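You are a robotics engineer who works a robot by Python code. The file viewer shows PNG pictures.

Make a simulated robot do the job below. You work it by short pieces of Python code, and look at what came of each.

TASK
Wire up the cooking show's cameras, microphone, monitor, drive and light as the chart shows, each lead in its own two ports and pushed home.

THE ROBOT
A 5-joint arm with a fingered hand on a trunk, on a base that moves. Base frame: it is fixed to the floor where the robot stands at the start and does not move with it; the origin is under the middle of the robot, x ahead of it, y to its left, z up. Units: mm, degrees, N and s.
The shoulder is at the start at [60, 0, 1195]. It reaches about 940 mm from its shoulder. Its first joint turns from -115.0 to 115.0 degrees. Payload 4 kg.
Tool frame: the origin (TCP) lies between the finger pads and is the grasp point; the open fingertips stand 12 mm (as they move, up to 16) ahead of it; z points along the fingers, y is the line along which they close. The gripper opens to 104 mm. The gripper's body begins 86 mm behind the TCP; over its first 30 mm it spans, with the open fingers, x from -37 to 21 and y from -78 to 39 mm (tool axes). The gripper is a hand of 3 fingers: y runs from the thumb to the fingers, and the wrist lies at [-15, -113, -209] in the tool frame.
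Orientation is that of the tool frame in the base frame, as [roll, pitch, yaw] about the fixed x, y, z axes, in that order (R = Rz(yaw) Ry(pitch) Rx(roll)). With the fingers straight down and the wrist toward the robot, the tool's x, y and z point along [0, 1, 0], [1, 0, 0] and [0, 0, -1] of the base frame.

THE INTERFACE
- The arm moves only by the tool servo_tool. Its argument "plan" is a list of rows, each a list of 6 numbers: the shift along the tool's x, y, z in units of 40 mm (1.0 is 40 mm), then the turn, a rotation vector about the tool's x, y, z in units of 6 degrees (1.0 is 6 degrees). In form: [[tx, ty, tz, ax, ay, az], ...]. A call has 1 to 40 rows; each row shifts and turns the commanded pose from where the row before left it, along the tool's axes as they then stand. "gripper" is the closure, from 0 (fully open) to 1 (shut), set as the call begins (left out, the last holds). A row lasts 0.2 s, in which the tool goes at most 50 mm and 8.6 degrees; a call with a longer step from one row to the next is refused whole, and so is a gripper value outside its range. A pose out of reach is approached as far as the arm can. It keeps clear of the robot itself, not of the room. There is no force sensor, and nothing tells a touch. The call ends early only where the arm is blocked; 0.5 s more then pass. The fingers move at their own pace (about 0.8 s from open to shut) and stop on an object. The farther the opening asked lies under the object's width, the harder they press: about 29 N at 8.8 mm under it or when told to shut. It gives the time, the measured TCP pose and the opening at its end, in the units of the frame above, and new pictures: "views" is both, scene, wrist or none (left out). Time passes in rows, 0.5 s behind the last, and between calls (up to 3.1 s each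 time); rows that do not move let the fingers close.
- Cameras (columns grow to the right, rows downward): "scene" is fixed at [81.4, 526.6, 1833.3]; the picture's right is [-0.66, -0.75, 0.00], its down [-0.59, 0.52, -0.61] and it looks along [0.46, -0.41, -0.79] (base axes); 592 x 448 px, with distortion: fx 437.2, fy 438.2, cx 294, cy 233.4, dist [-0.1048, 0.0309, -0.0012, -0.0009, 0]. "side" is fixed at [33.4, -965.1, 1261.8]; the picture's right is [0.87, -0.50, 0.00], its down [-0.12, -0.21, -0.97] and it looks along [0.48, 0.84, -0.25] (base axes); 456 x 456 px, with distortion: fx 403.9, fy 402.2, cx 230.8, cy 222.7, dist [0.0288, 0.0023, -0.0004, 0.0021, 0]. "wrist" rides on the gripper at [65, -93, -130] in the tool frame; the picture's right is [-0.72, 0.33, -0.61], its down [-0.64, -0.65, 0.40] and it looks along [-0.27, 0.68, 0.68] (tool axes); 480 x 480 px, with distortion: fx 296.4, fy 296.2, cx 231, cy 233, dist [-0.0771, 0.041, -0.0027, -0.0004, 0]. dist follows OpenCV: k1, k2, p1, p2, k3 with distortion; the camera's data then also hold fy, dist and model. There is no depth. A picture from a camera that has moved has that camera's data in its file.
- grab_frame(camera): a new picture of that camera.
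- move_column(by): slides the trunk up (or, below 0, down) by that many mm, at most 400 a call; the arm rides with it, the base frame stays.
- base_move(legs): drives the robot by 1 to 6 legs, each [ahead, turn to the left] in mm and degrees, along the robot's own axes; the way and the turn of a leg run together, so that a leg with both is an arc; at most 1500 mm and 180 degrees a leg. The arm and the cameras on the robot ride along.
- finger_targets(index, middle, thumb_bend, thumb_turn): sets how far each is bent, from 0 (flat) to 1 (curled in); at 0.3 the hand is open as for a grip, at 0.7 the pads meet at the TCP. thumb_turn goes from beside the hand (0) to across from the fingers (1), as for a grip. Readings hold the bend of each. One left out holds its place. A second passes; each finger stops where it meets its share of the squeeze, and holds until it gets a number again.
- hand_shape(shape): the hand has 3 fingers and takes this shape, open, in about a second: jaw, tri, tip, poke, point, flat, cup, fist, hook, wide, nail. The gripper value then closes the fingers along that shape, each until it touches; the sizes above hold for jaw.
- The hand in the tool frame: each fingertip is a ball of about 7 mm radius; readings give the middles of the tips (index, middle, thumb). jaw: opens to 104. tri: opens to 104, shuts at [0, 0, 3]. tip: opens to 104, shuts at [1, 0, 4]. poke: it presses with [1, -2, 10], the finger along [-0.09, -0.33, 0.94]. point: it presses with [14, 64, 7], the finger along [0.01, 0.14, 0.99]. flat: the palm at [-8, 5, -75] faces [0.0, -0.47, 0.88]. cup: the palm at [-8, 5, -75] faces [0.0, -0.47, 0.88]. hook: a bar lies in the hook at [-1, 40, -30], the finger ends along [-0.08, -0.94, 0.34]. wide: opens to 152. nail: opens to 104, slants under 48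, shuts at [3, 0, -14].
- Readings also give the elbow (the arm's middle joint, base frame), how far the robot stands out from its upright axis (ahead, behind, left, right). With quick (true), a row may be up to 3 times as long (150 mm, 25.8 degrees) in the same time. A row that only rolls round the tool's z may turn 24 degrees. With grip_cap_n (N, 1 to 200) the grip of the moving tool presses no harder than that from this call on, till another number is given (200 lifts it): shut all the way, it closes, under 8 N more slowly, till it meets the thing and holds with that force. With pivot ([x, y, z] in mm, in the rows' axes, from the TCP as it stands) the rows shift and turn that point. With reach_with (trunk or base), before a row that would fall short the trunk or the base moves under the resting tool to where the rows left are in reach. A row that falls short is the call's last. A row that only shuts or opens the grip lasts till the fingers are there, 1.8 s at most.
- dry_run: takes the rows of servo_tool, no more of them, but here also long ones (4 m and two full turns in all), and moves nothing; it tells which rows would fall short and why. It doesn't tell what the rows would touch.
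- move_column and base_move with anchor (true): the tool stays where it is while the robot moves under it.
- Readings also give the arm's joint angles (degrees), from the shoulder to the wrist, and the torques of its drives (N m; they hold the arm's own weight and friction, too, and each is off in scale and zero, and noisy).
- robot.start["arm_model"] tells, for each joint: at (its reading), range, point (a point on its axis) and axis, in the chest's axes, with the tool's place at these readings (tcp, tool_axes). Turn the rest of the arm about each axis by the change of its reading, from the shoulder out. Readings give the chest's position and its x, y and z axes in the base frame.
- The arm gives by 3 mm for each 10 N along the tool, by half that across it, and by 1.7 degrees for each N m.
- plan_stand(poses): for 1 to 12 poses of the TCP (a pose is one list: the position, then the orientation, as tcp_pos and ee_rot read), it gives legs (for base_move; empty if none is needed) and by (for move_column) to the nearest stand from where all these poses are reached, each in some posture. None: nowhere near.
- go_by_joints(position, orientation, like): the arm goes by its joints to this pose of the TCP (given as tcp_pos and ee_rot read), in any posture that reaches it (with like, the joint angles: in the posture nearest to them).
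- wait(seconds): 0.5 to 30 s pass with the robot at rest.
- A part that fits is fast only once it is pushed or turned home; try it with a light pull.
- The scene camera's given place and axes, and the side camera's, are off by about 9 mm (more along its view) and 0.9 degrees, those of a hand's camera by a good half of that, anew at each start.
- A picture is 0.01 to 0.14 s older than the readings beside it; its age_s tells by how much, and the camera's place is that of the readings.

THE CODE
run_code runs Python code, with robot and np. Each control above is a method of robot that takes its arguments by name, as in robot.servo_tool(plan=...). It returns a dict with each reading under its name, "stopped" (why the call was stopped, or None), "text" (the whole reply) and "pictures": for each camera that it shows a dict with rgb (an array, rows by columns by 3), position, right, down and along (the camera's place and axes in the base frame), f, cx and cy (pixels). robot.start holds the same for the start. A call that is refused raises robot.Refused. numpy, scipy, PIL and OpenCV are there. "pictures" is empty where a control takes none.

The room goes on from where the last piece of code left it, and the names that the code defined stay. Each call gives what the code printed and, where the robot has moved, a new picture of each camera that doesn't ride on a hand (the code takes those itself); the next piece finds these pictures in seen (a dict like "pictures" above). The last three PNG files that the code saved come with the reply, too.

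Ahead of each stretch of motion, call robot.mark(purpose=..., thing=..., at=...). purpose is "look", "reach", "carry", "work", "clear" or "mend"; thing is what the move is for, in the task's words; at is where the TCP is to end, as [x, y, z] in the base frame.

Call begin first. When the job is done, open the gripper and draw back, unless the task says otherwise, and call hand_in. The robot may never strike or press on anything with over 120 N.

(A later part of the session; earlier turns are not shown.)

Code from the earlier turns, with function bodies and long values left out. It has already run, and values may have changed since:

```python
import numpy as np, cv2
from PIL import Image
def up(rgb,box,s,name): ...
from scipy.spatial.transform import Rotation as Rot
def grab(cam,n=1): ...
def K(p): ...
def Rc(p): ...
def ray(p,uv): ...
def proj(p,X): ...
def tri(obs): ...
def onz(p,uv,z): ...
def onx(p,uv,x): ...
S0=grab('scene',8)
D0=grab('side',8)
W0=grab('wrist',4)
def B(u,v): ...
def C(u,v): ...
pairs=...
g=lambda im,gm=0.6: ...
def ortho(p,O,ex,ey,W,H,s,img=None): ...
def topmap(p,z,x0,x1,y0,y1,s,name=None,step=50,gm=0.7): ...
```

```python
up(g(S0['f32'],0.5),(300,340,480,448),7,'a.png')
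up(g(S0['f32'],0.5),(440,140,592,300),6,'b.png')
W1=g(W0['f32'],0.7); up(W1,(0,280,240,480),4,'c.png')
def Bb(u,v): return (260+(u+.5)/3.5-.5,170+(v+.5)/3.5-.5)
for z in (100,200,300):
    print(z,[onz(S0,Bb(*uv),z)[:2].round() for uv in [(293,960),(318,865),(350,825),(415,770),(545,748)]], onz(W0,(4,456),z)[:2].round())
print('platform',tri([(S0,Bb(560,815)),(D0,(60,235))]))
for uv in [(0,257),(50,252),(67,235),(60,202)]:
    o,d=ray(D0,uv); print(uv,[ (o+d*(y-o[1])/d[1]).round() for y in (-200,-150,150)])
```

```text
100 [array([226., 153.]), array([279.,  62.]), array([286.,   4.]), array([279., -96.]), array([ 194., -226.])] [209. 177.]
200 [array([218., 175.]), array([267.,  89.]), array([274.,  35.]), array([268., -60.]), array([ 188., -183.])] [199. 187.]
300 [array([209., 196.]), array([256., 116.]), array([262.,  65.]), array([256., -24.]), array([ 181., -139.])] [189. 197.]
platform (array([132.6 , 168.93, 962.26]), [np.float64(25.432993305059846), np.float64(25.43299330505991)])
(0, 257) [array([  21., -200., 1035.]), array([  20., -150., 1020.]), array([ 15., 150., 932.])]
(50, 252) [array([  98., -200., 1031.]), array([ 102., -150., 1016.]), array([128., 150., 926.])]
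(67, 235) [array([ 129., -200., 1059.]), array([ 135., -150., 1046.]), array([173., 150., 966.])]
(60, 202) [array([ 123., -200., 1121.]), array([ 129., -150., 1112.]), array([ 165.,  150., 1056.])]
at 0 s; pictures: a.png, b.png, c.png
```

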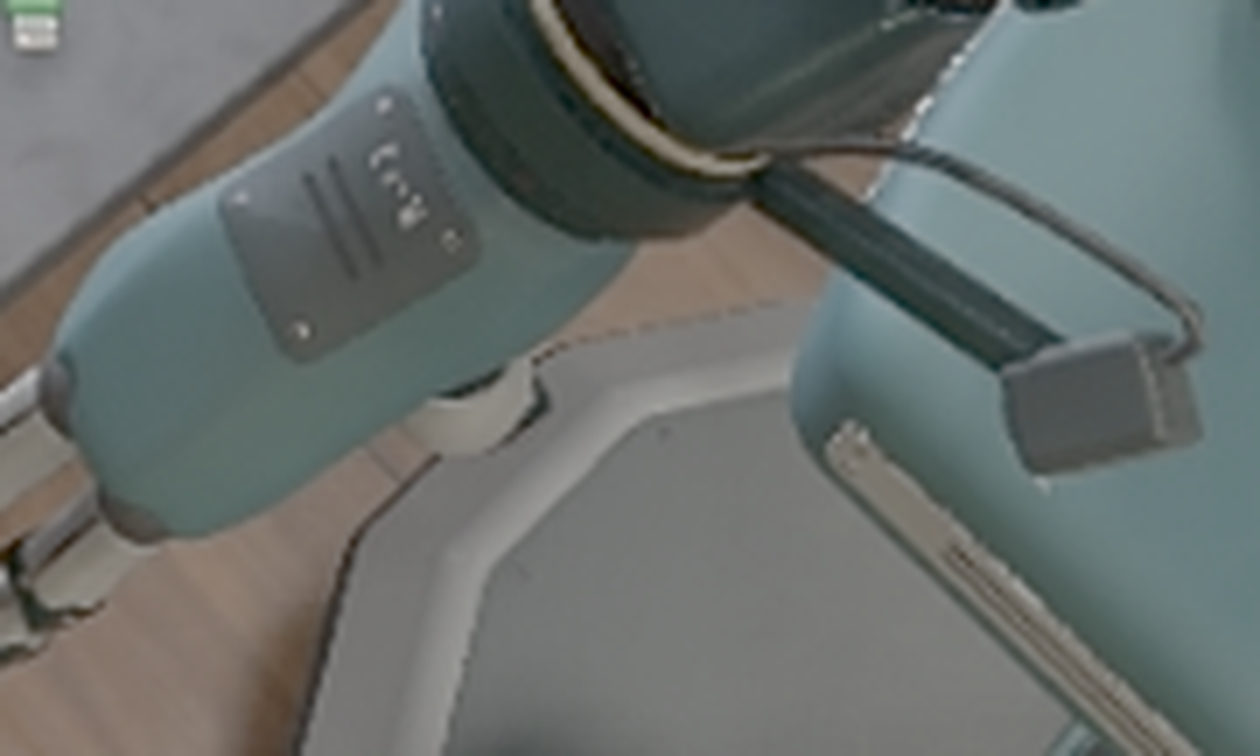

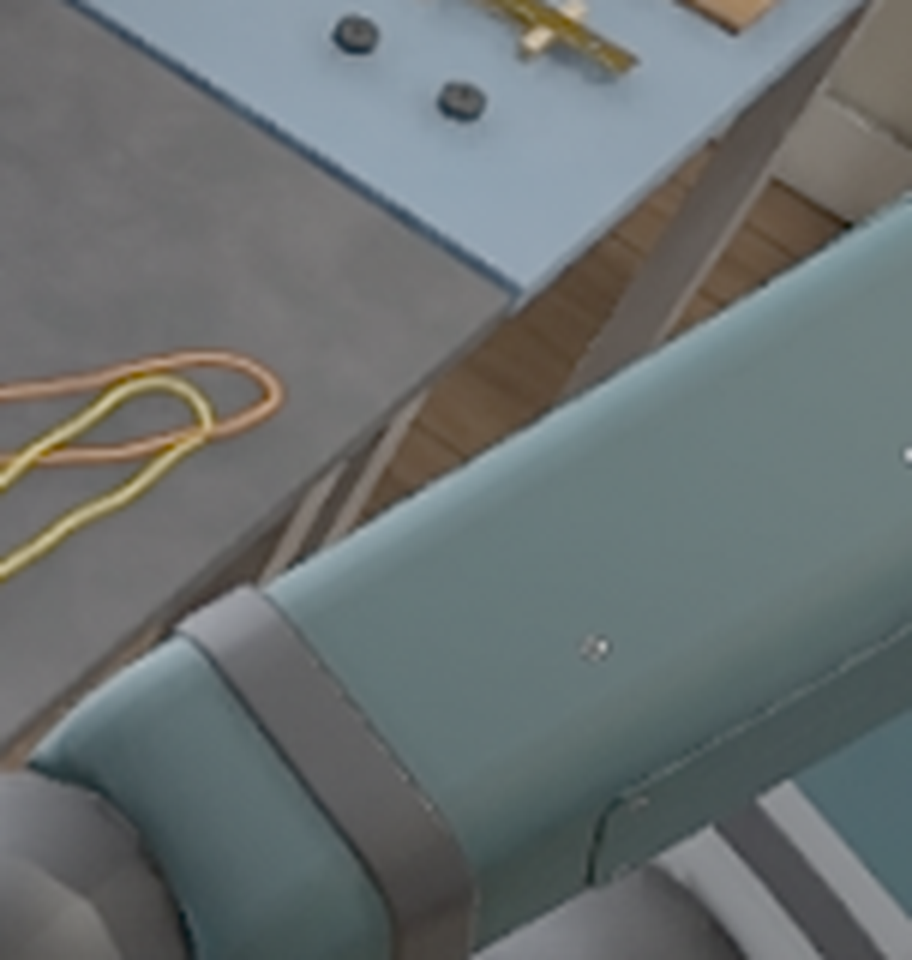

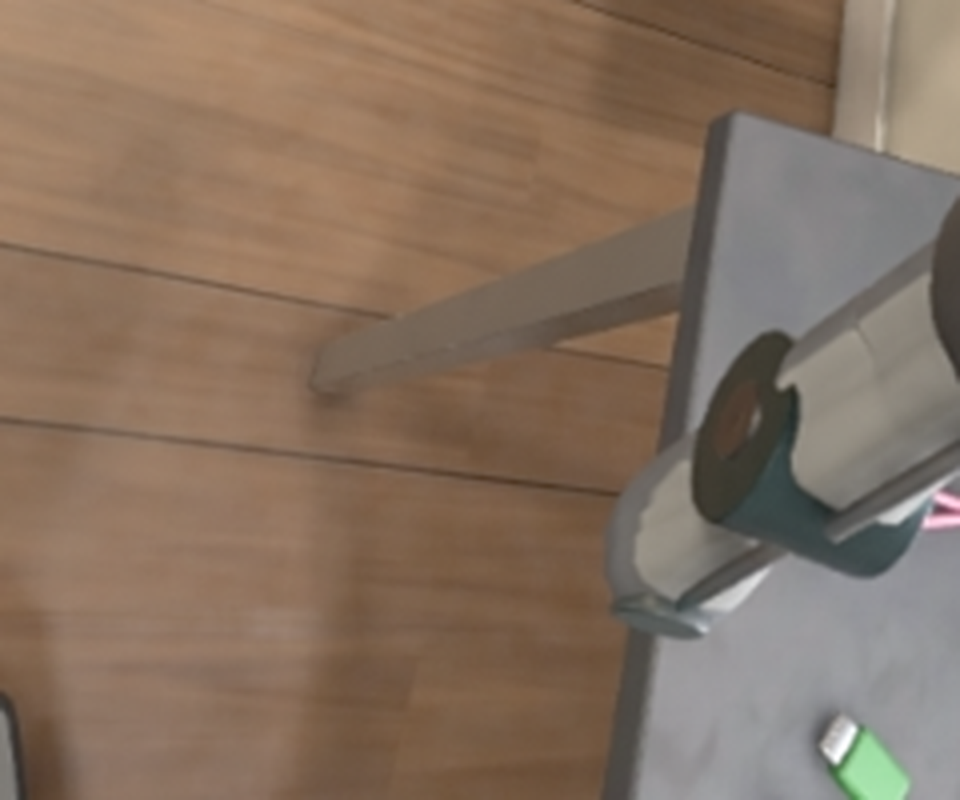

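```python
from scipy.optimize import least_squares, brentq
from scipy.interpolate import CubicSpline, PchipInterpolator
AM=robot.start['arm_model']; rad=np.radians; deg=np.degrees
def rv(v): return Rot.from_rotvec(v).as_matrix()
def Rz(a): return rv([0,0,rad(a)])
def Ry(a): return rv([0,rad(a),0])
def Rx(a): return rv([rad(a),0,0])
def eul(e): return Rot.from_euler('xyz',e,degrees=True).as_matrix()
def toeul(R): return Rot.from_matrix(R).as_euler('xyz',degrees=True)
def orth(M): U,_,Vt=np.linalg.svd(M); return U@Vt
def unit(v): v=np.array(v,float); return v/np.linalg.norm(v)
_T=orth(np.array(AM['tool_axes']).T); WT=_T.T@(np.array(AM['tcp'])-np.array(AM['point'][5]))
R0=(Rz(69.55)@Ry(53.01)@Rx(0.65)).T@_T
print(WT,R0.round(3))
L1=np.hypot(65.3,335.1); L2=np.hypot(336.4,118.2)
st=dict(robot.start); LOG=[]
def upd(r):
    global st
    if 'tcp_pos' in r: st={k:v for k,v in r.items() if k!='pictures'}
    if r.get('stopped'): print('STOPPED:',r['stopped'])
    return r
def pose(): return np.array(st['tcp_pos'],float),eul(st['ee_rot'])
def stand():
    ax=np.array(st['chest axes']); c=np.array(st['chest position']); return np.r_[c+60*ax[0],deg(np.arctan2(ax[0][1],ax[0][0]))]
def wrap(a): return (a+180)%360-180
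def mkR(pos,el,ro,sh=None):
    sh=stand() if sh is None else sh
    M=Ry(el)@Rx(ro)@R0; l=(M@WT)[1]; d=np.array(pos[:2])-sh[:2]
    return Rz(deg(np.arctan2(d[1],d[0])-np.arcsin(l/np.hypot(*d))))@M
def elro(pos,R,sh=None):
    sh=stand() if sh is None else sh
    w=pos-R@WT; az=deg(np.arctan2(w[1]-sh[1],w[0]-sh[0])); M=Rz(-az)@R@R0.T
    el=deg(np.arctan2(-M[2,0],M[0,0])); 
    if el<-90: el+=360
    N=Ry(-el)@M
    return el,deg(np.arctan2(N[2,1],N[1,1])),deg(np.arcsin(M[1,0]))
def joints(pos,el,ro,sh=None):
    sh=stand() if sh is None else sh
    R=mkR(pos,el,ro,sh); w=np.array(pos)-R@WT-sh[:3]; h=np.hypot(w[0],w[1]); D=np.hypot(h,w[2])
    if D>L1+L2: return np.array([np.nan]*5+[D])
    e=deg(np.arccos((D*D-L1*L1-L2*L2)/(2*L1*L2))); a=deg(np.arctan2(h,w[2]))-deg(np.arctan2(L2*np.sin(rad(e)),L1+L2*np.cos(rad(e))))
    q2=a-6.27; q4=e+12.28
    return np.array([-wrap(deg(np.arctan2(w[1],w[0]))-sh[3]),q2,q4,el+90-q2-q4,ro,D])
LIM=np.array([[-111,111],[-17.9,155],[20,146],[-114,114],[-171,171]])
def jok(q): return bool(np.all(q[:5]>=LIM[:,0]) and np.all(q[:5]<=LIM[:,1]))
p,R=pose(); e=elro(p,R); print(e,joints(p,e[0],e[1]))
def cur():
    p,R=pose(); e=elro(p,R); return np.r_[p,e[0],e[1]]
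def path(wps,v=36,w=6.5,start=None,acc=0.28,sh=None,vend=None):
    """waypoints [x,y,z,el,roll] -> list of such states, one per row (smooth, eased)"""
    P=np.array([cur() if start is None else start]+[np.array(x,float) for x in wps])
    d=np.diff(P,axis=0); s=np.r_[0,np.cumsum(np.maximum(np.sqrt((np.linalg.norm(d[:,:3],axis=1)/v)**2+(np.linalg.norm(d[:,3:],axis=1)/w)**2),1e-3)**0.8)]
    f=PchipInterpolator(s,P); u=np.linspace(0,s[-1],400); Q=f(u)
    Rs=Rot.from_matrix(np.array([mkR(q[:3],q[3],q[4],sh) for q in Q]))
    c=np.maximum(np.linalg.norm(np.diff(Q[:,:3],axis=0),axis=1)/v,deg((Rs[:-1].inv()*Rs[1:]).magnitude())/w)+1e-9
    S=np.r_[0,np.cumsum(c)]; m=(S[1:]+S[:-1])/2
    sp=np.minimum(1,np.sqrt(2*acc*np.minimum(m,S[-1]-m)+1e-6)); T=np.r_[0,np.cumsum(c/sp)]
    n=max(1,int(np.ceil(T[-1]))); return f(np.interp(np.arange(1,n+1)/n*T[-1],T,u))
def rows_of(poses,p0,Ra):
    out=[]
    for p,R in poses:
        out.append(np.r_[Ra.T@(p-p0)/40,deg(Rot.from_matrix(Ra.T@R).as_rotvec())/6].round(5).tolist()); p0,Ra=p,R
    return out
def poses_of(Q,sh=None): return [(q[:3],mkR(q[:3],q[3],q[4],sh)) for q in Q]
def Rgrasp(yaw,t,kind='A',r=0):
    """tool orientation for a level plug that points along yaw"""
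    p=np.array([np.cos(rad(yaw)),np.sin(rad(yaw)),0]); d=np.array([0,0,-1.]); c,s=np.cos(rad(t)),np.sin(rad(t))
    z=s*p+c*d; x=(c*p-s*d)*(1 if kind=='A' else -1); R=np.array([x,np.cross(z,x),z]).T
    return rv(p*rad(r))@R
Q=path([[300,200,1150,53,0],[450,-100,1000,40,-40]]); rows=rows_of(poses_of(Q),*pose())
print(len(rows)); r=robot.dry_run(plan=rows); print(r['text'])
Ra=Rgrasp(-125,50); pp=np.array([428,60,857.]); print(elro(pp,Ra))
for pz in ([[*pp,*toeul(Ra)]],[[665,5,885,*toeul(Rgrasp(-2,50))]],[[406,-267,857,*toeul(Rgrasp(90,45))]]):
    print(robot.plan_stand(poses=pz)['text'])
print(onz(S0,(570,171),0),onz(S0,(581,177),0))
```

```text
[ 15.17 113.48 209.21] [[-0.   0.6  0.8]
 [ 1.  -0.   0. ]
 [ 0.   0.8 -0.6]]
(np.float64(53.007524901000856), np.float64(0.6204832077356854), np.float64(0.027017044201900042)) [-69.6  -17.25 132.65  27.61   0.62 347.28]
20
would fall short: row 2, 3, 4, 5, 6, 7, 10, 13, 16, 18 (row 2: joint 2 at its end (1 is at the shoulder); short by 14.0 mm and 2.0 degrees; the last pose is in reach with the trunk moved by 100.0 mm; with reach_with the robot looks for a place from which the rows are in reach)
fingertips at the last pose, as now bent (base frame): [[504.0, -80.0, 1000.0], [509.0, -94.0, 1007.0], [394.0, -120.0, 994.0]]
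(np.float64(149.0712739280223), np.float64(-115.22833888417331), np.float64(2.576590544057375))
legs: [[0.0, 26.6], [167.7, 0.0], [0.0, -41.6]]
by: 0.0
legs: None
by: None
legs: None
by: None
[  374.94 -2040.37     0.  ] [  301.56 -2045.2      0.  ]
at 0 s; pictures: scene, side
```

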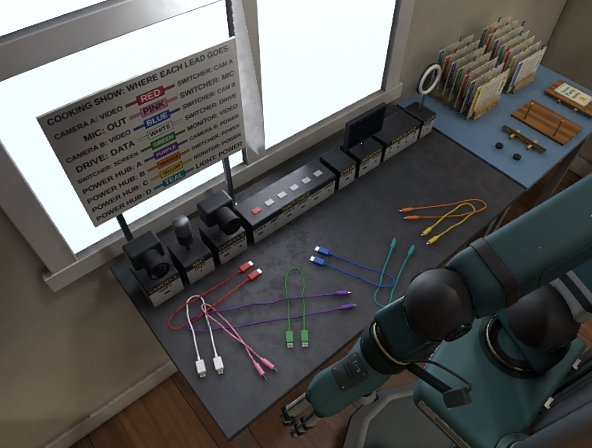

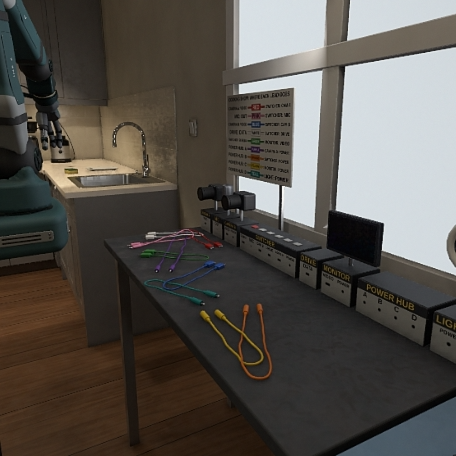

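```python
Q=path([[400,200,1150,53,0],[480,-100,1000,40,-40]]); rows=rows_of(poses_of(Q),*pose())
print(robot.dry_run(plan=rows)['text'])
robot.mark(purpose='reach',thing='orange lead',at=[497,-284,858])
r=upd(robot.hand_shape(shape='tip')); print(r['text'])
W=grab('wrist',2); up(W['rgb'],(0,0,480,480),1.5,'a.png')
S=grab('scene',4); up(g(S['f32']),(270,340,410,448),6,'b.png')
```

```text
every row is in reach
fingertips at the last pose, as now bent (base frame): [[533.0, -79.0, 1000.0], [538.0, -93.0, 1007.0], [424.0, -121.0, 994.0]]
time: 0.9
tcp_pos: [180.1, 366.5, 1202.6]
ee_rot: [-180.0, -0.4, 159.1]
gripper_width: 103.1
shape: tip
bend: [0.31, 0.9, 0.3, 0.97]
fingertips: [[1.1, 58.2, 3.1], [-9.4, -3.2, -43.6], [0.5, -58.3, 2.3]]
joint angles: [-69.5, -17.3, 0.0, 132.7, 0.0, 27.6, 0.7]
joint torques: [-0.33, -4.07, 0.22, -7.96, -0.03, -0.66, 0.11]
elbow: [36.5, -61.6, 1528.5]
trunk travel left (down, up): [-708.0, 282.0]
robot x, y, heading: [1.7, 2.2, 0.1]
stands out: [286.0, 286.0, 431.0, 326.0]
chest position: [0.5, 0.4, 1194.9]
chest axes: [[1.0, 0.0, 0.0], [0.0, 1.0, -0.0001], [0.0, 0.0001, 1.0]]
at 1 s; pictures: scene, side, a.png, b.png
```

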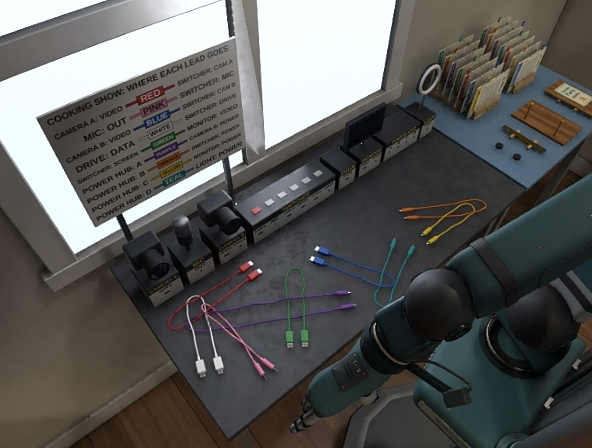

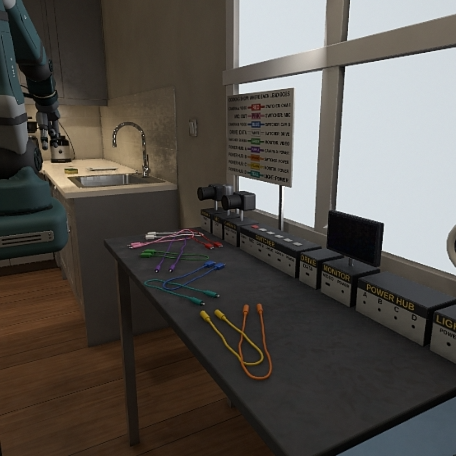

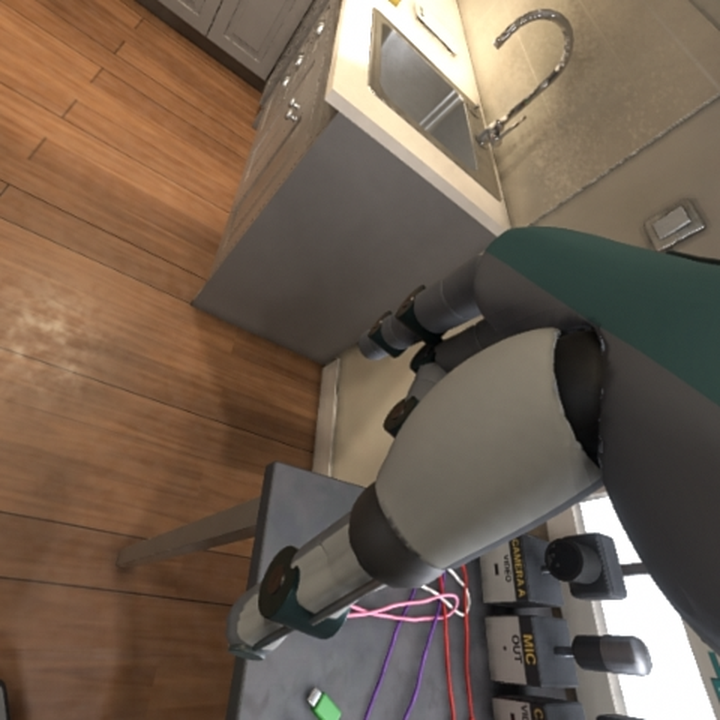

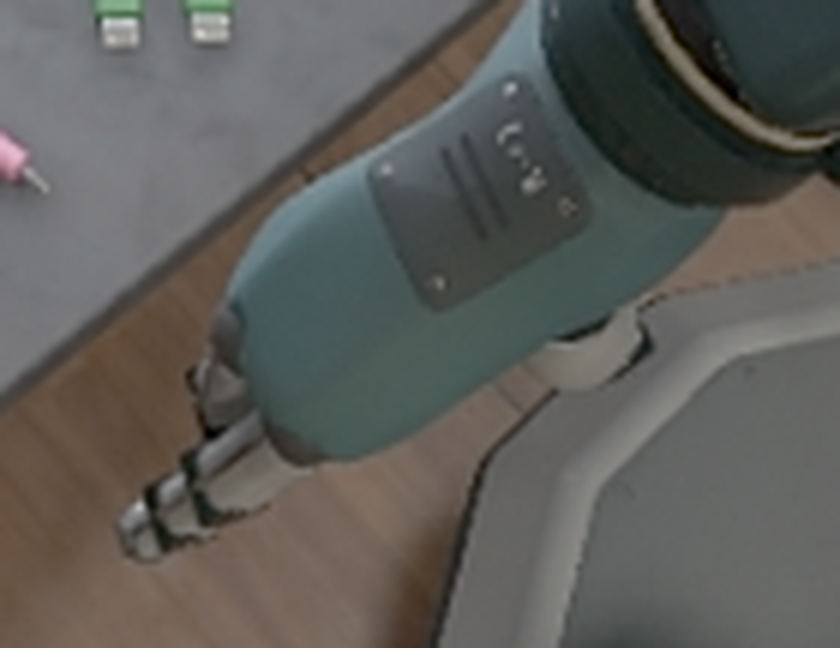

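```python
def M2(u,v): return np.array([820-v/1.2,550-u/1.2])
PL={'red1':((408,198),(452,198)),'red2':((410,240),(455,240)),'white1':((134,362),(117,410)),'white2':((175,385),(160,433)),'pink1':((248,475),(243,528)),'pink2':((271,476),(280,531)),
'green1':((384,461),(352,501)),'green2':((417,486),(386,527)),'purple1':((571,460),(613,490)),'purple2':((554,509),(594,530)),'blue1':((664,336),(646,291)),'blue2':((623,355),(606,310)),
'teal1':((838,460),(877,443)),'teal2':((863,517),(903,504)),'orange1':((1026,394),(979,372)),'orange2':((1010,435),(967,404)),'yellow1':((1004,496),(951,495)),'yellow2':((992,535),(937,530))}
def solve_t(c,yaw,kind,sh=None,r=0):
    out=[]; ts=np.arange(-60,65,5.)
    f=lambda t: elro(c,Rgrasp(yaw,t,kind,r),sh)[2]
    vs=[f(t) for t in ts]
    for i in range(len(ts)-1):
        if vs[i]*vs[i+1]<0:
            t=brentq(f,ts[i],ts[i+1]); el,ro,_=elro(c,Rgrasp(yaw,t,kind,r),sh); out.append((t,el,ro))
    return out
for k,(a,b) in PL.items():
    a,b=M2(*a),M2(*b); yaw=deg(np.arctan2(*(b-a)[::-1])); c=np.r_[a+unit(b-a)*14,858]
    print(k,c.round(),round(yaw),round(np.linalg.norm(b-a)),[(kd,np.round(s)) for kd in 'AB' for s in solve_t(c,yaw,kd)])
c=np.array([428,62,860.])
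for t,el,ro in solve_t(c,-125,'A'):
    for dz in (0,100,200,280):
        sh=stand()+[0,0,dz,0]; print(t,dz,joints(c,el,ro,sh))
    Q=path([[450,200,1150,80,-20],[430,62,960,el,ro],[*c,el,ro]],w=8,v=45); rows=rows_of(poses_of(Q),*pose()); print(len(rows)); print(robot.dry_run(plan=rows)['text'])
```

```text
red1 [655. 196. 858.] -90 37 [('A', array([  17.,  130., -153.])), ('B', array([-12.,  51.,  20.]))]
red2 [620. 194. 858.] -90 38 [('A', array([  18.,  130., -152.])), ('B', array([-13.,  51.,  21.]))]
white1 [505. 443. 858.] 160 42 [('A', array([-21.,  48., -32.])), ('B', array([ 22., 132., 146.]))]
white2 [486. 408. 858.] 163 42 [('A', array([-24.,  47., -36.])), ('B', array([ 26., 134., 141.]))]
pink1 [410. 345. 858.] 175 44 [('A', array([-36.,  40., -50.])), ('B', array([ 44., 145., 122.]))]
pink2 [410. 322. 858.] -171 46 []
green1 [425. 239. 858.] 141 43 [('A', array([-14.,  51., -23.])), ('B', array([ 14., 129., 157.]))]
green2 [404. 211. 858.] 143 43 [('A', array([-17.,  50., -27.])), ('B', array([ 18., 130., 152.]))]
purple1 [429.  63. 858.] -126 43 [('B', array([-38.,  39.,  53.]))]
purple2 [389.  76. 858.] -118 38 [('A', array([  54.,  152., -113.])), ('B', array([-31.,  43.,  45.]))]
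blue1 [553.   2. 858.] 22 40 []
blue2 [537.  36. 858.] 21 40 []
teal1 [ 442. -161.  858.] -66 35 [('B', array([ 45.,  34., -59.]))]
teal2 [ 393. -182.  858.] -72 35 [('B', array([ 45.,  34., -59.]))]
orange1 [ 498. -292.  858.] 65 43 [('A', array([ -7.,  52., -12.])), ('B', array([  6., 127., 170.]))]
orange2 [ 466. -280.  858.] 54 44 [('A', array([-0., 53., -1.])), ('B', array([  -2.,  127., -176.]))]
yellow1 [ 407. -273.  858.] 89 44 [('A', array([-32.,  43., -46.])), ('B', array([ 39., 141., 127.]))]
yellow2 [ 375. -263.  858.] 85 46 [('A', array([-29.,  44., -43.])), ('B', array([ 35., 139., 131.]))]
at 1 s; pictures: none, as the robot has not moved
```

```python
import pickle
PICS={}
def snap(name=None,n=3,cam='wrist'):
    p=grab(cam,n); p.pop('r'); p['tcp'],p['Rt']=pose(); p['tips']=np.array(st['fingertips']); p['st']=dict(st)
    if name: PICS[name]=p
    return p
def send(poses,gripper=None,show=True,check=True,**kw):
    p0,Ra=pose(); rows=rows_of(poses,p0,Ra)
    if check:
        t=robot.dry_run(plan=rows[:40])['text']
        if not t.startswith('every row'): print('DRY:',t); raise RuntimeError('not in reach')
    for i in range(0,len(rows),40):
        a=dict(plan=rows[i:i+40],**kw)
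        if gripper is not None: a['gripper']=float(gripper)
        r=upd(robot.servo_tool(**a))
        if r['stopped']: break
    p,R=pose(); ep=p-poses[-1][0]; er=deg(Rot.from_matrix(R@poses[-1][1].T).as_rotvec())
    LOG.append((st['time'],poses[-1],p,R,st['joint angles']))
    if show: print(f"t={st['time']} n={len(rows)} tcp={p} err={ep} rot={er} w={st['gripper_width']} tips={st['fingertips'][0]},{st['fingertips'][2]} q={st['joint angles']}")
    return r
def go(wps,gripper=None,v=36,w=6.5,**kw):
    Q=path(wps,v=v,w=w)
    for q in Q:
        j=joints(q[:3],q[3],q[4])
        if not jok(j): print('JOINT',q,j); raise RuntimeError('joint limit')
    return send(poses_of(Q),gripper,**kw)
robot.mark(purpose='reach',thing='purple lead',at=[429,63,858])
r=go([[330,300,1150,66,-15],[440,95,1010,90,-60]],gripper=0.68)
print(r['text'])
p=snap('a1'); up(p['rgb'],(0,0,480,480),2,'a.png')
```

```text
t=4.6 n=16 tcp=[ 441.1   95.  1010.4] err=[ 1.1 -0.   0.4] rot=[-0.01 -0.    0.05] w=30.7 tips=[0.2, 23.0, 4.2],[0.0, -25.0, 2.6] q=[-17.3, 22.7, 0.0, 117.3, 0.0, 40.0, -60.2]
time: 4.6
tcp_pos: [441.1, 95.0, 1010.4]
ee_rot: [-143.0, 0.0, 167.4]
gripper_width: 30.7
shape: tip
bend: [0.57, 0.93, 0.58, 1.0]
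fingertips: [[0.2, 23.0, 4.2], [-9.0, -4.0, -47.5], [0.0, -25.0, 2.6]]
joint angles: [-17.3, 22.7, 0.0, 117.3, 0.0, 40.0, -60.2]
joint torques: [-0.22, -14.14, 0.07, -5.24, -0.01, 0.05, 0.1]
elbow: [220.4, 48.9, 1493.0]
joints allow a turn about the tool's z of: [0.0, 0.0]
trunk travel left (down, up): [-708.0, 282.0]
robot x, y, heading: [1.7, 2.2, 0.1]
stands out: [518.0, 286.0, 326.0, 326.0]
chest position: [0.5, 0.5, 1194.9]
chest axes: [[1.0, 0.0, 0.0], [0.0, 1.0, -0.0001], [0.0, 0.0001, 1.0]]
at 5 s; pictures: scene, side, a.png
```

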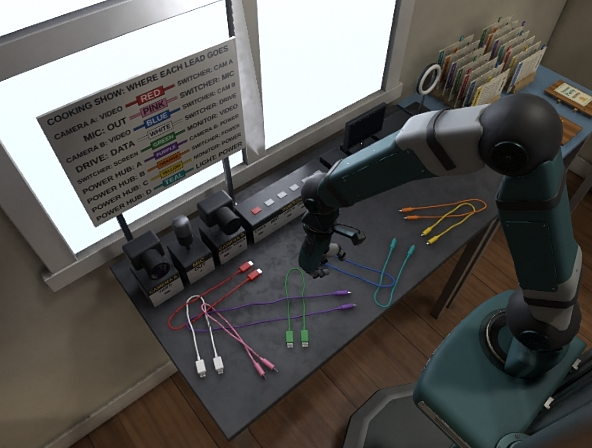

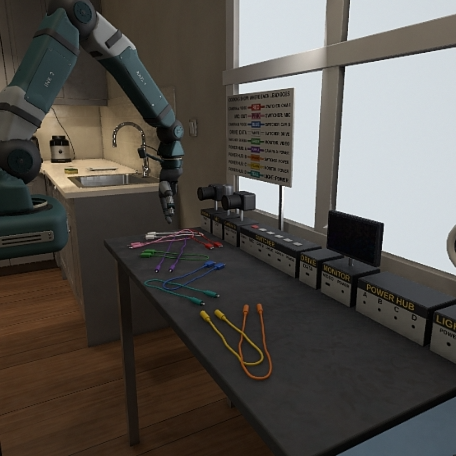

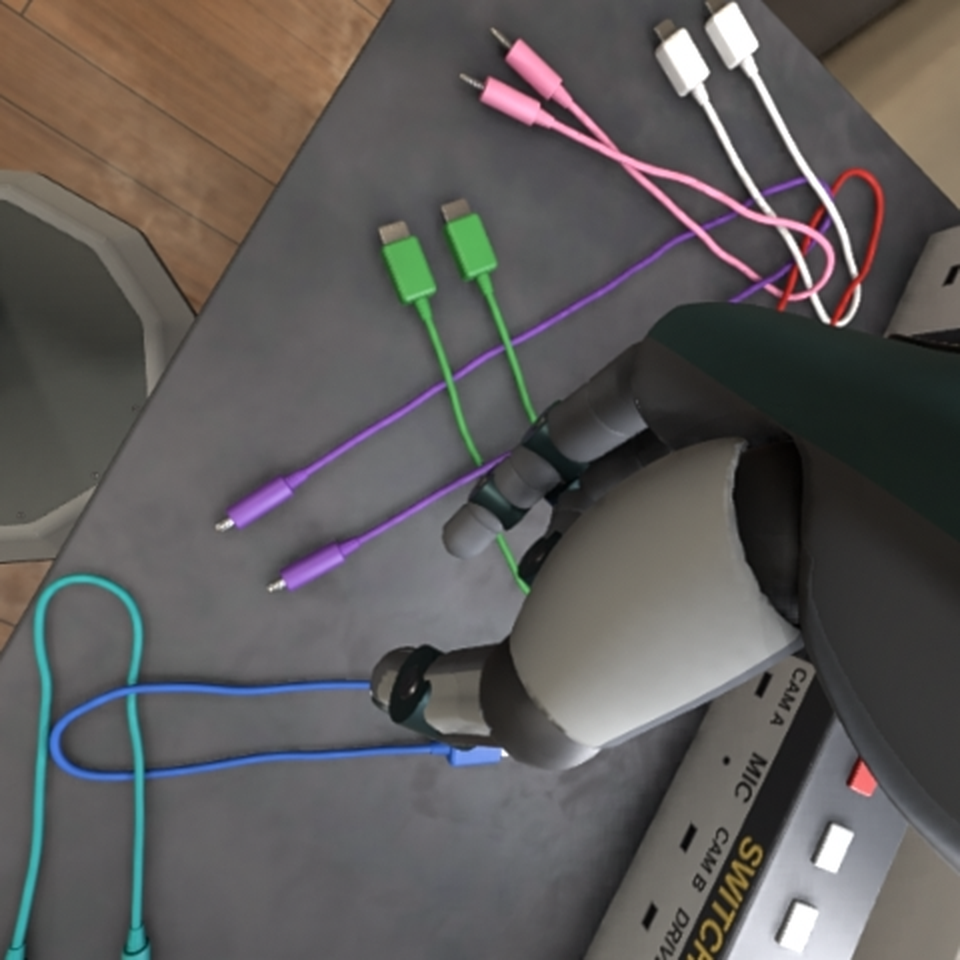

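```python
p=PICS['a1']; print({k:p[k] for k in ('position','right','down','along')})
Rt=p['Rt']; print(Rt.T@(p['position']-p['tcp']), (Rt.T@Rc(p)).round(4))
p0=robot.start['pictures']['wrist']; R00=eul(robot.start['ee_rot']); print(R00.T@(p0['position']-robot.start['tcp_pos']),(R00.T@Rc(p0)).round(4))
print(proj(p,p['tcp']+p['tips']@Rt.T)*2)
topmap(p,855,340,520,0,280,5,'a.png',step=20,gm=0.8);
up(p['rgb'],(290,320,480,480),6,'b.png')
```

```text
{'position': array([ 377.9,  110.9, 1170.6]), 'right': array([0.84, 0.46, 0.29]), 'down': array([ 0.46, -0.89,  0.07]), 'along': array([ 0.29,  0.08, -0.95])}
[  65.15  -95.03 -128.98] [[-0.72 -0.64 -0.27]
 [ 0.33 -0.65  0.68]
 [-0.61  0.4   0.68]]
[  65.09  -93.45 -129.75] [[-0.72 -0.64 -0.27]
 [ 0.32 -0.65  0.68]
 [-0.61  0.4   0.68]]
[[473.17 523.68]
 [603.55 556.08]
 [420.   652.39]]
at 5 s; pictures: a.png, b.png
```

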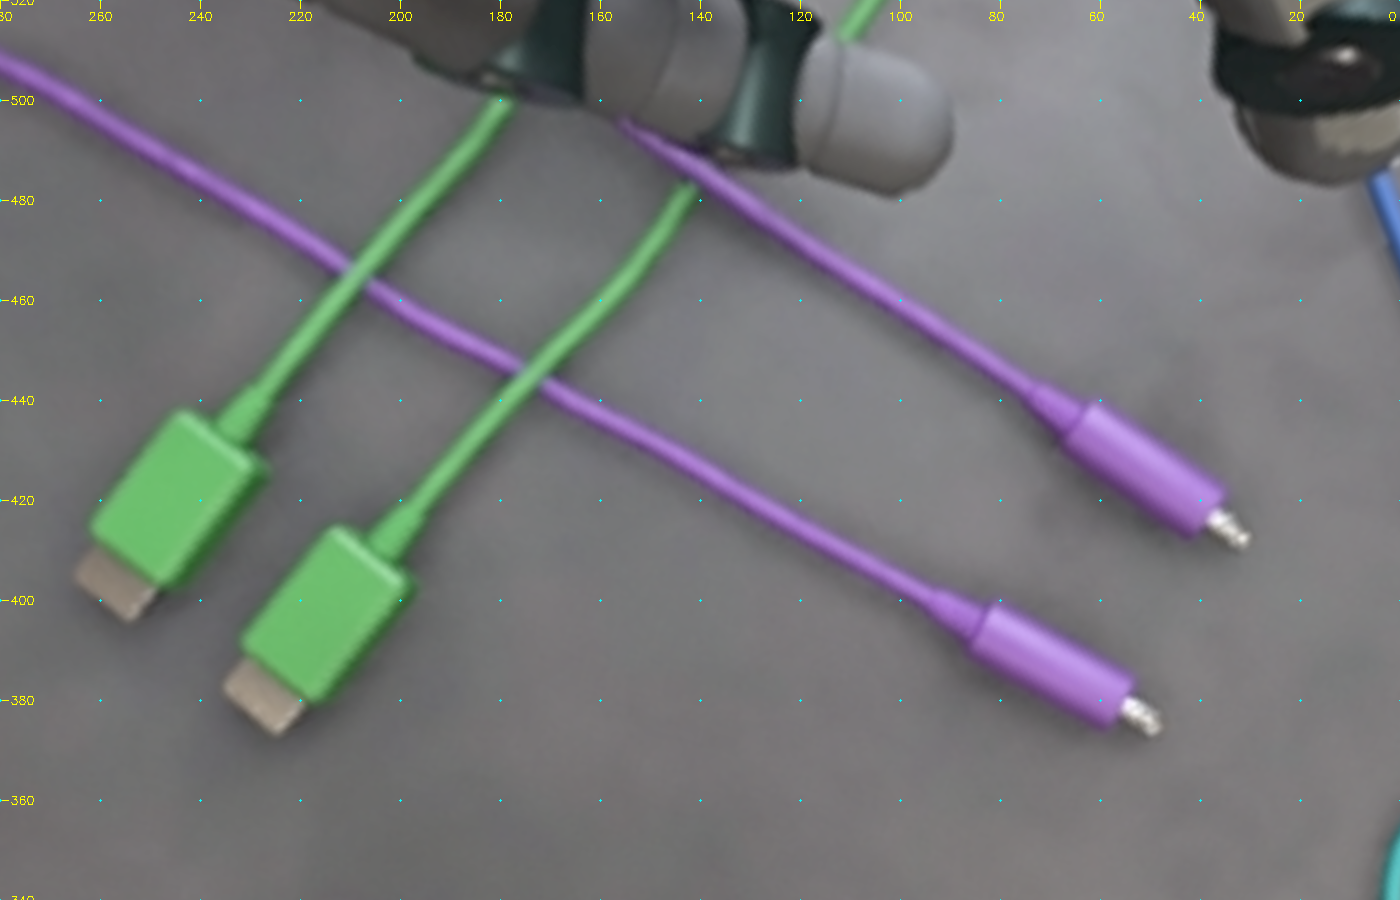

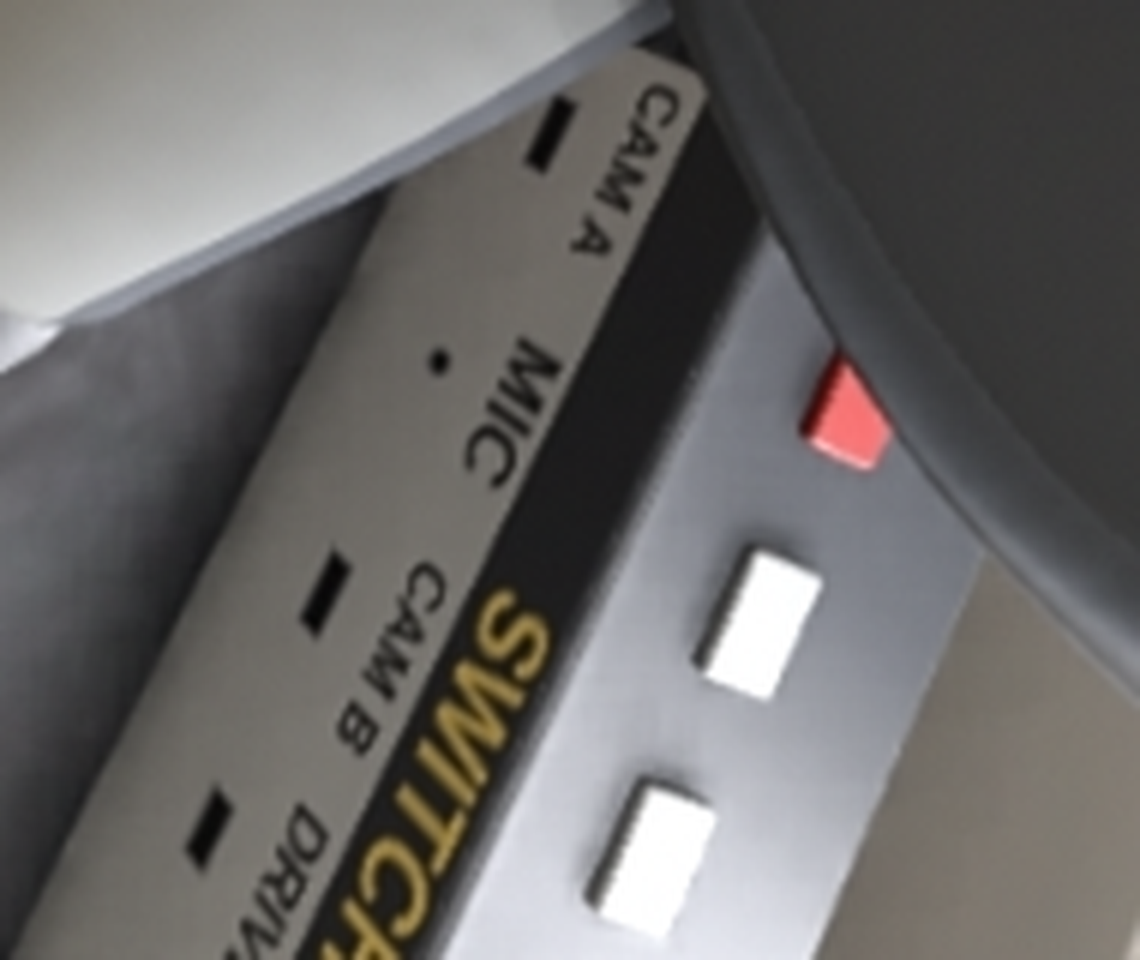

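```python
for i in range(3):
    q=robot.grab_frame(camera='wrist')['pictures']['wrist']; print(q['position'],np.array(q['right']).tolist(),np.array(q['along']).tolist(),q['age_s'])
def view(p,box,s,name=None,pts=(),lines=(),gm=0.75,px=()):
    x0,y0,x1,y1=[int(b) for b in box]; im=g(p['f32'],gm)
    M=np.array([[s,0,(-x0+.5)*s-.5],[0,s,(-y0+.5)*s-.5]]); im=cv2.warpAffine(im,M,(int((x1-x0)*s),int((y1-y0)*s)),flags=cv2.INTER_CUBIC)
    f=lambda uv: tuple(np.round((M@np.r_[uv,1])*8).astype(int).tolist())
    for X in pts: cv2.circle(im,f(proj(p,X)),16,(255,0,0),-1,cv2.LINE_AA,3)
    for uv in px: cv2.circle(im,f(uv),16,(0,255,0),-1,cv2.LINE_AA,3)
    for L in lines:
        uv=proj(p,np.array(L))
        for a,b in zip(uv[:-1],uv[1:]): cv2.line(im,f(a),f(b),(255,255,0),1,cv2.LINE_AA,3)
    if name: Image.fromarray(im).save(name)
    return im
def ball(p,X,r=7):
    d=unit(X-p['position']); a=unit(np.cross(d,[0.3,0.2,1])); b=np.cross(d,a)
    return [X+r*(a*np.cos(t)+b*np.sin(t)) for t in np.linspace(0,2*np.pi,33)]
T=p['tcp']+p['tips']@p['Rt'].T
view(p,(160,210,320,390),6,'a.png',pts=T,lines=[ball(p,X) for X in T],gm=0.6)
S=snap('s1',4,'scene'); D=snap('d1',4,'side')
view(S,(285,200,375,290),8,'b.png',pts=T); view(D,(130,140,200,235),8,'c.png',pts=T);
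```

```text
[ 377.9  110.9 1170.6] [0.8384, 0.4595, 0.2931] [0.2918, 0.0755, -0.9535] 0.051
[ 377.9  110.9 1170.6] [0.8384, 0.4595, 0.2931] [0.2918, 0.0755, -0.9535] 0.051
[ 377.9  110.9 1170.6] [0.8384, 0.4595, 0.2931] [0.2918, 0.0755, -0.9535] 0.051
at 5 s; pictures: a.png, b.png, c.png
```

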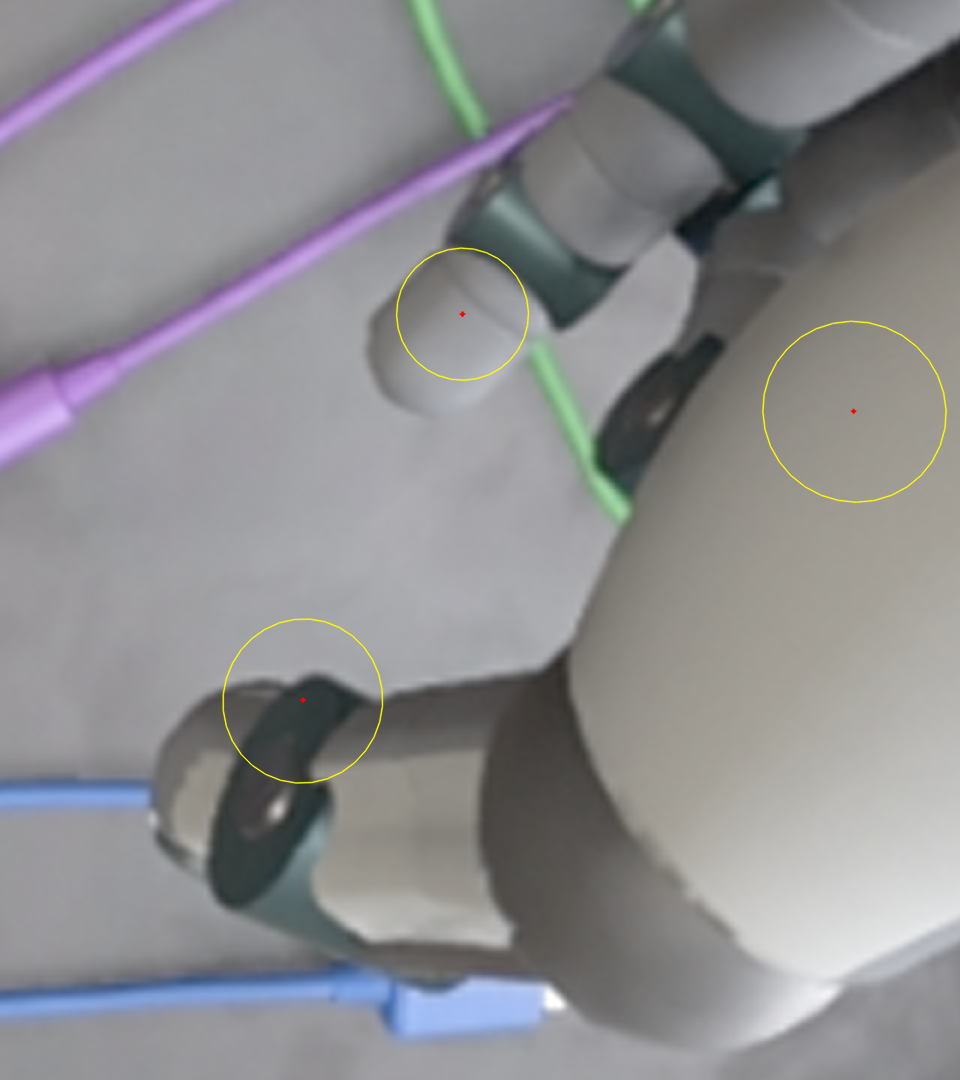

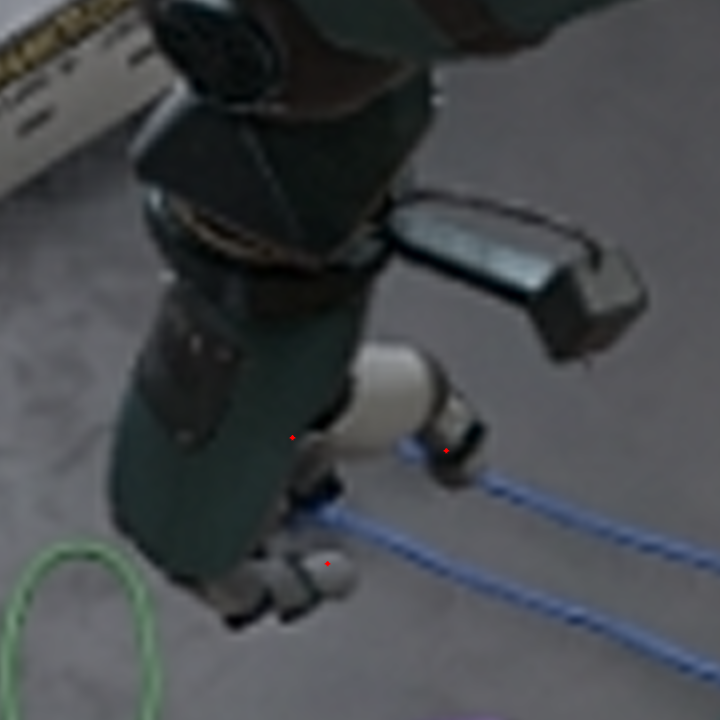

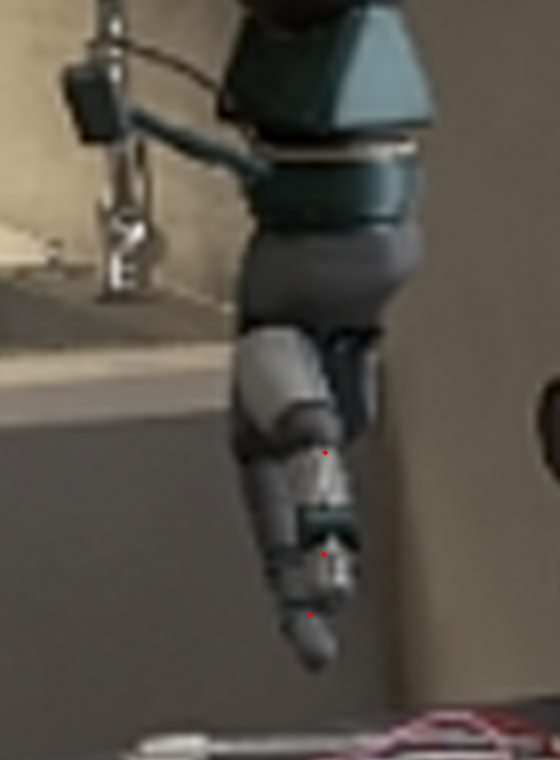

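```python
def camrel(p): return p['Rt'].T@(p['position']-p['tcp'])
def short(r): 
    print({k:st[k] for k in ('time','tcp_pos','ee_rot','joint angles','robot x, y, heading','chest position','stands out')},stand())
robot.mark(purpose='reach',thing='purple lead',at=[440,95,1010])
r=upd(robot.base_move(legs=[[0,32]],anchor=True)); short(r); print({k:(v['position'],v['along']) for k,v in r['pictures'].items()})
p=snap('a2'); print(camrel(p),p['position'])
r=upd(robot.move_column(by=130,anchor=True)); short(r)
p=snap('a3'); print(camrel(p),p['position']); up(p['rgb'],(0,0,480,480),1.5,'a.png')
```

```text
{'time': 10.0, 'tcp_pos': [439.3, 97.4, 1010.2], 'ee_rot': [-143.0, 0.0, 167.8], 'joint angles': [19.1, 22.7, 0.0, 117.2, 0.0, 40.1, -64.6], 'robot x, y, heading': [-3.9, -0.7, 32.1], 'chest position': [0.5, 0.4, 1194.9], 'stands out': [515.0, 286.0, 326.0, 326.0]} [  51.22   32.45 1194.9    32.29]
{'scene': (array([  81.4,  526.6, 1833.3]), array([ 0.46, -0.41, -0.79]))}
[  64.51  -92.93 -130.06] [ 377.1  115.  1170. ]
{'time': 12.5, 'tcp_pos': [440.2, 96.7, 1009.9], 'ee_rot': [-143.0, 0.0, 167.8], 'joint angles': [19.1, 40.6, 0.0, 116.3, 0.0, 23.1, -64.6], 'robot x, y, heading': [-3.9, -0.7, 32.1], 'chest position': [-0.6, 0.7, 1324.7], 'stands out': [514.0, 286.0, 326.0, 326.0]} [  50.13   32.73 1324.69   32.27]
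[  65.33  -92.46 -130.17] [ 377.3  114.9 1169.5]
at 13 s; pictures: scene, side, a.png
```

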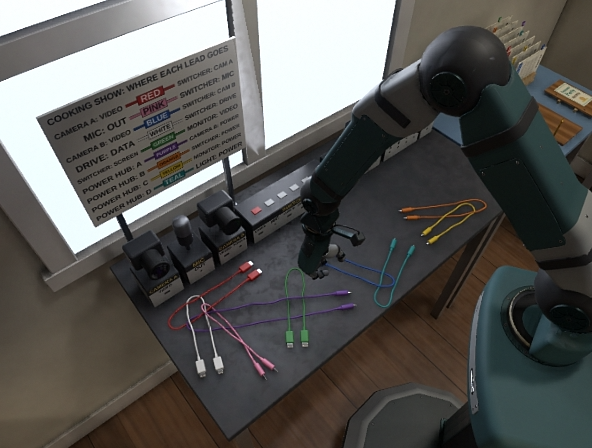

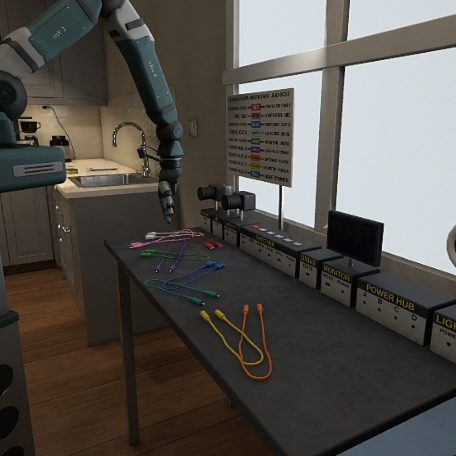

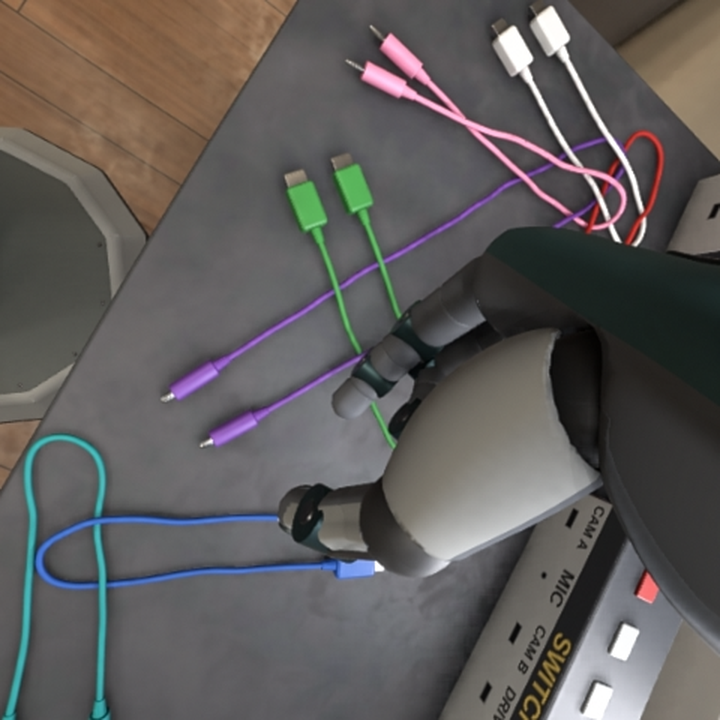

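```python
def gray(p): return p['f32'].mean(2).astype(np.float32)
def eccshift(A,Bm):
    M=np.eye(2,3,dtype=np.float32); cc,M=cv2.findTransformECC(A,Bm,M,cv2.MOTION_TRANSLATION,(3,100,1e-6),None,1); return M[:,2],round(cc,3)
for (x1,y1,Wd,H) in [(450,100,90,90),(460,290,90,90),(470,0,100,100),(440,380,90,80)]:
    O=[ortho(PICS[k],[x1,y1,855],[0,-1,0],[-1,0,0],Wd,H,1,gray(PICS[k])) for k in ('a1','a2','a3')]
    print(eccshift(O[0],O[1]),eccshift(O[1],O[2]))
CAMP=np.array([65.0,-93.3,-129.9]); CAMR=orth(sum(PICS[k]['Rt'].T@Rc(PICS[k]) for k in ('a1','a2','a3'))+R00.T@Rc(p0))
for k in ('a1','a2','a3'): print(deg(Rot.from_matrix(CAMR.T@PICS[k]['Rt'].T@Rc(PICS[k])).as_rotvec()))
c=np.array([428,53,915.]); print(solve_t(c,-127,'A'))
for t in (44,48,52):
    el,ro,e=elro(c,Rgrasp(-127,t)); print(t,el,ro,e,joints(c,el,ro),joints(c-[0,0,58],el,ro))
    Q=path([[*c,el,ro],[*(c-[0,0,58]),el,ro]]); print(robot.dry_run(plan=rows_of(poses_of(Q),*pose()))['text'])
```

```text
(array([-2.56,  0.37], dtype=float32), 0.974) (array([-0.01,  0.05], dtype=float32), 0.996)
(array([-2.04,  0.21], dtype=float32), 0.981) (array([-0.12,  0.09], dtype=float32), 0.991)
(array([-2.93,  0.47], dtype=float32), 0.941) (array([0.02, 0.07], dtype=float32), 0.995)
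(array([-2.15,  0.  ], dtype=float32), 0.983) (array([-0.15,  0.06], dtype=float32), 0.994)
[-0.03  0.   -0.17]
[ 0.09 -0.06  0.06]
[ 0.09 -0.06  0.08]
[(50.977764700245494, np.float64(149.8055372387281), np.float64(-116.00042915733705))]
44 144.91091596275348 -120.71893213002731 1.7103840094751348 [  23.43   82.67   64.24   88.01 -120.72  627.47] [  23.43   93.06   52.92   88.94 -120.72  654.56]
every row is in reach
fingertips at the last pose, as now bent (base frame): [[407.0, 64.0, 855.0], [453.0, 83.0, 885.0], [447.0, 37.0, 856.0]]
48 147.68787499067423 -118.01062969013543 0.6962680242553609 [  23.4    85.56   59.76   92.37 -118.01  638.94] [  23.4    96.66   46.82   94.2  -118.01  666.5 ]
every row is in reach
fingertips at the last pose, as now bent (base frame): [[407.0, 64.0, 855.0], [455.0, 84.0, 883.0], [446.0, 36.0, 856.0]]
52 150.54169064990325 -115.31153204157383 -0.2275719039427454 [  23.39   88.71   54.85   96.98 -115.31  650.37] [  23.39  100.98   39.44  100.12 -115.31  678.46]
every row is in reach
fingertips at the last pose, as now bent (base frame): [[407.0, 65.0, 856.0], [456.0, 85.0, 880.0], [446.0, 36.0, 856.0]]
at 13 s; pictures: scene, side
```

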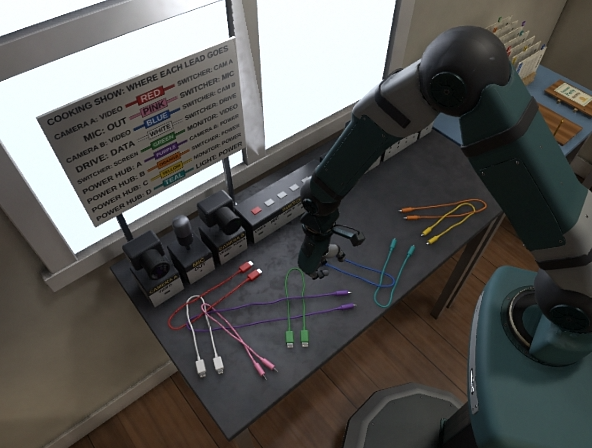

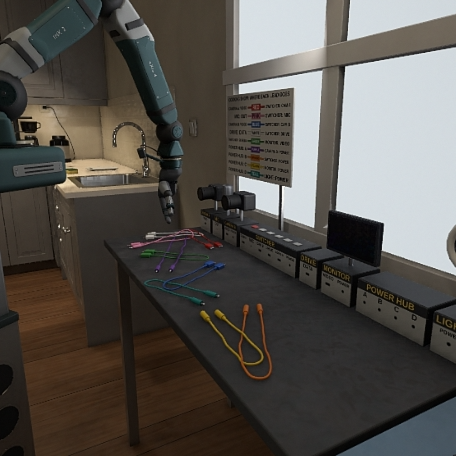

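```python
robot.mark(purpose='reach',thing='purple lead, first plug',at=[428,53,858])
c=np.array([431,57,905.]); el,ro,e=elro(c,Rgrasp(-127,48))
r=go([[*c,el,ro]],gripper=0.72)
p=snap('a4'); print(camrel(p),deg(Rot.from_matrix(CAMR.T@p['Rt'].T@Rc(p)).as_rotvec()))
T=p['tcp']+p['tips']@p['Rt'].T
view(p,(0,0,480,480),2,'a.png',pts=T,lines=[ball(p,X) for X in T]);
```

```text
t=16.2 n=16 tcp=[430.5  55.8 906. ] err=[-0.5 -1.2  1. ] rot=[-0.12  0.39 -0.  ] w=28.4 tips=[0.0, 22.4, 4.4],[0.0, -23.1, 3.7] q=[22.9, 87.5, 0.0, 57.1, 0.0, 93.3, -117.8]
[  66.62  -91.95 -130.97] [-0.13  0.12 -0.08]
at 16 s; pictures: scene, side, a.png
```

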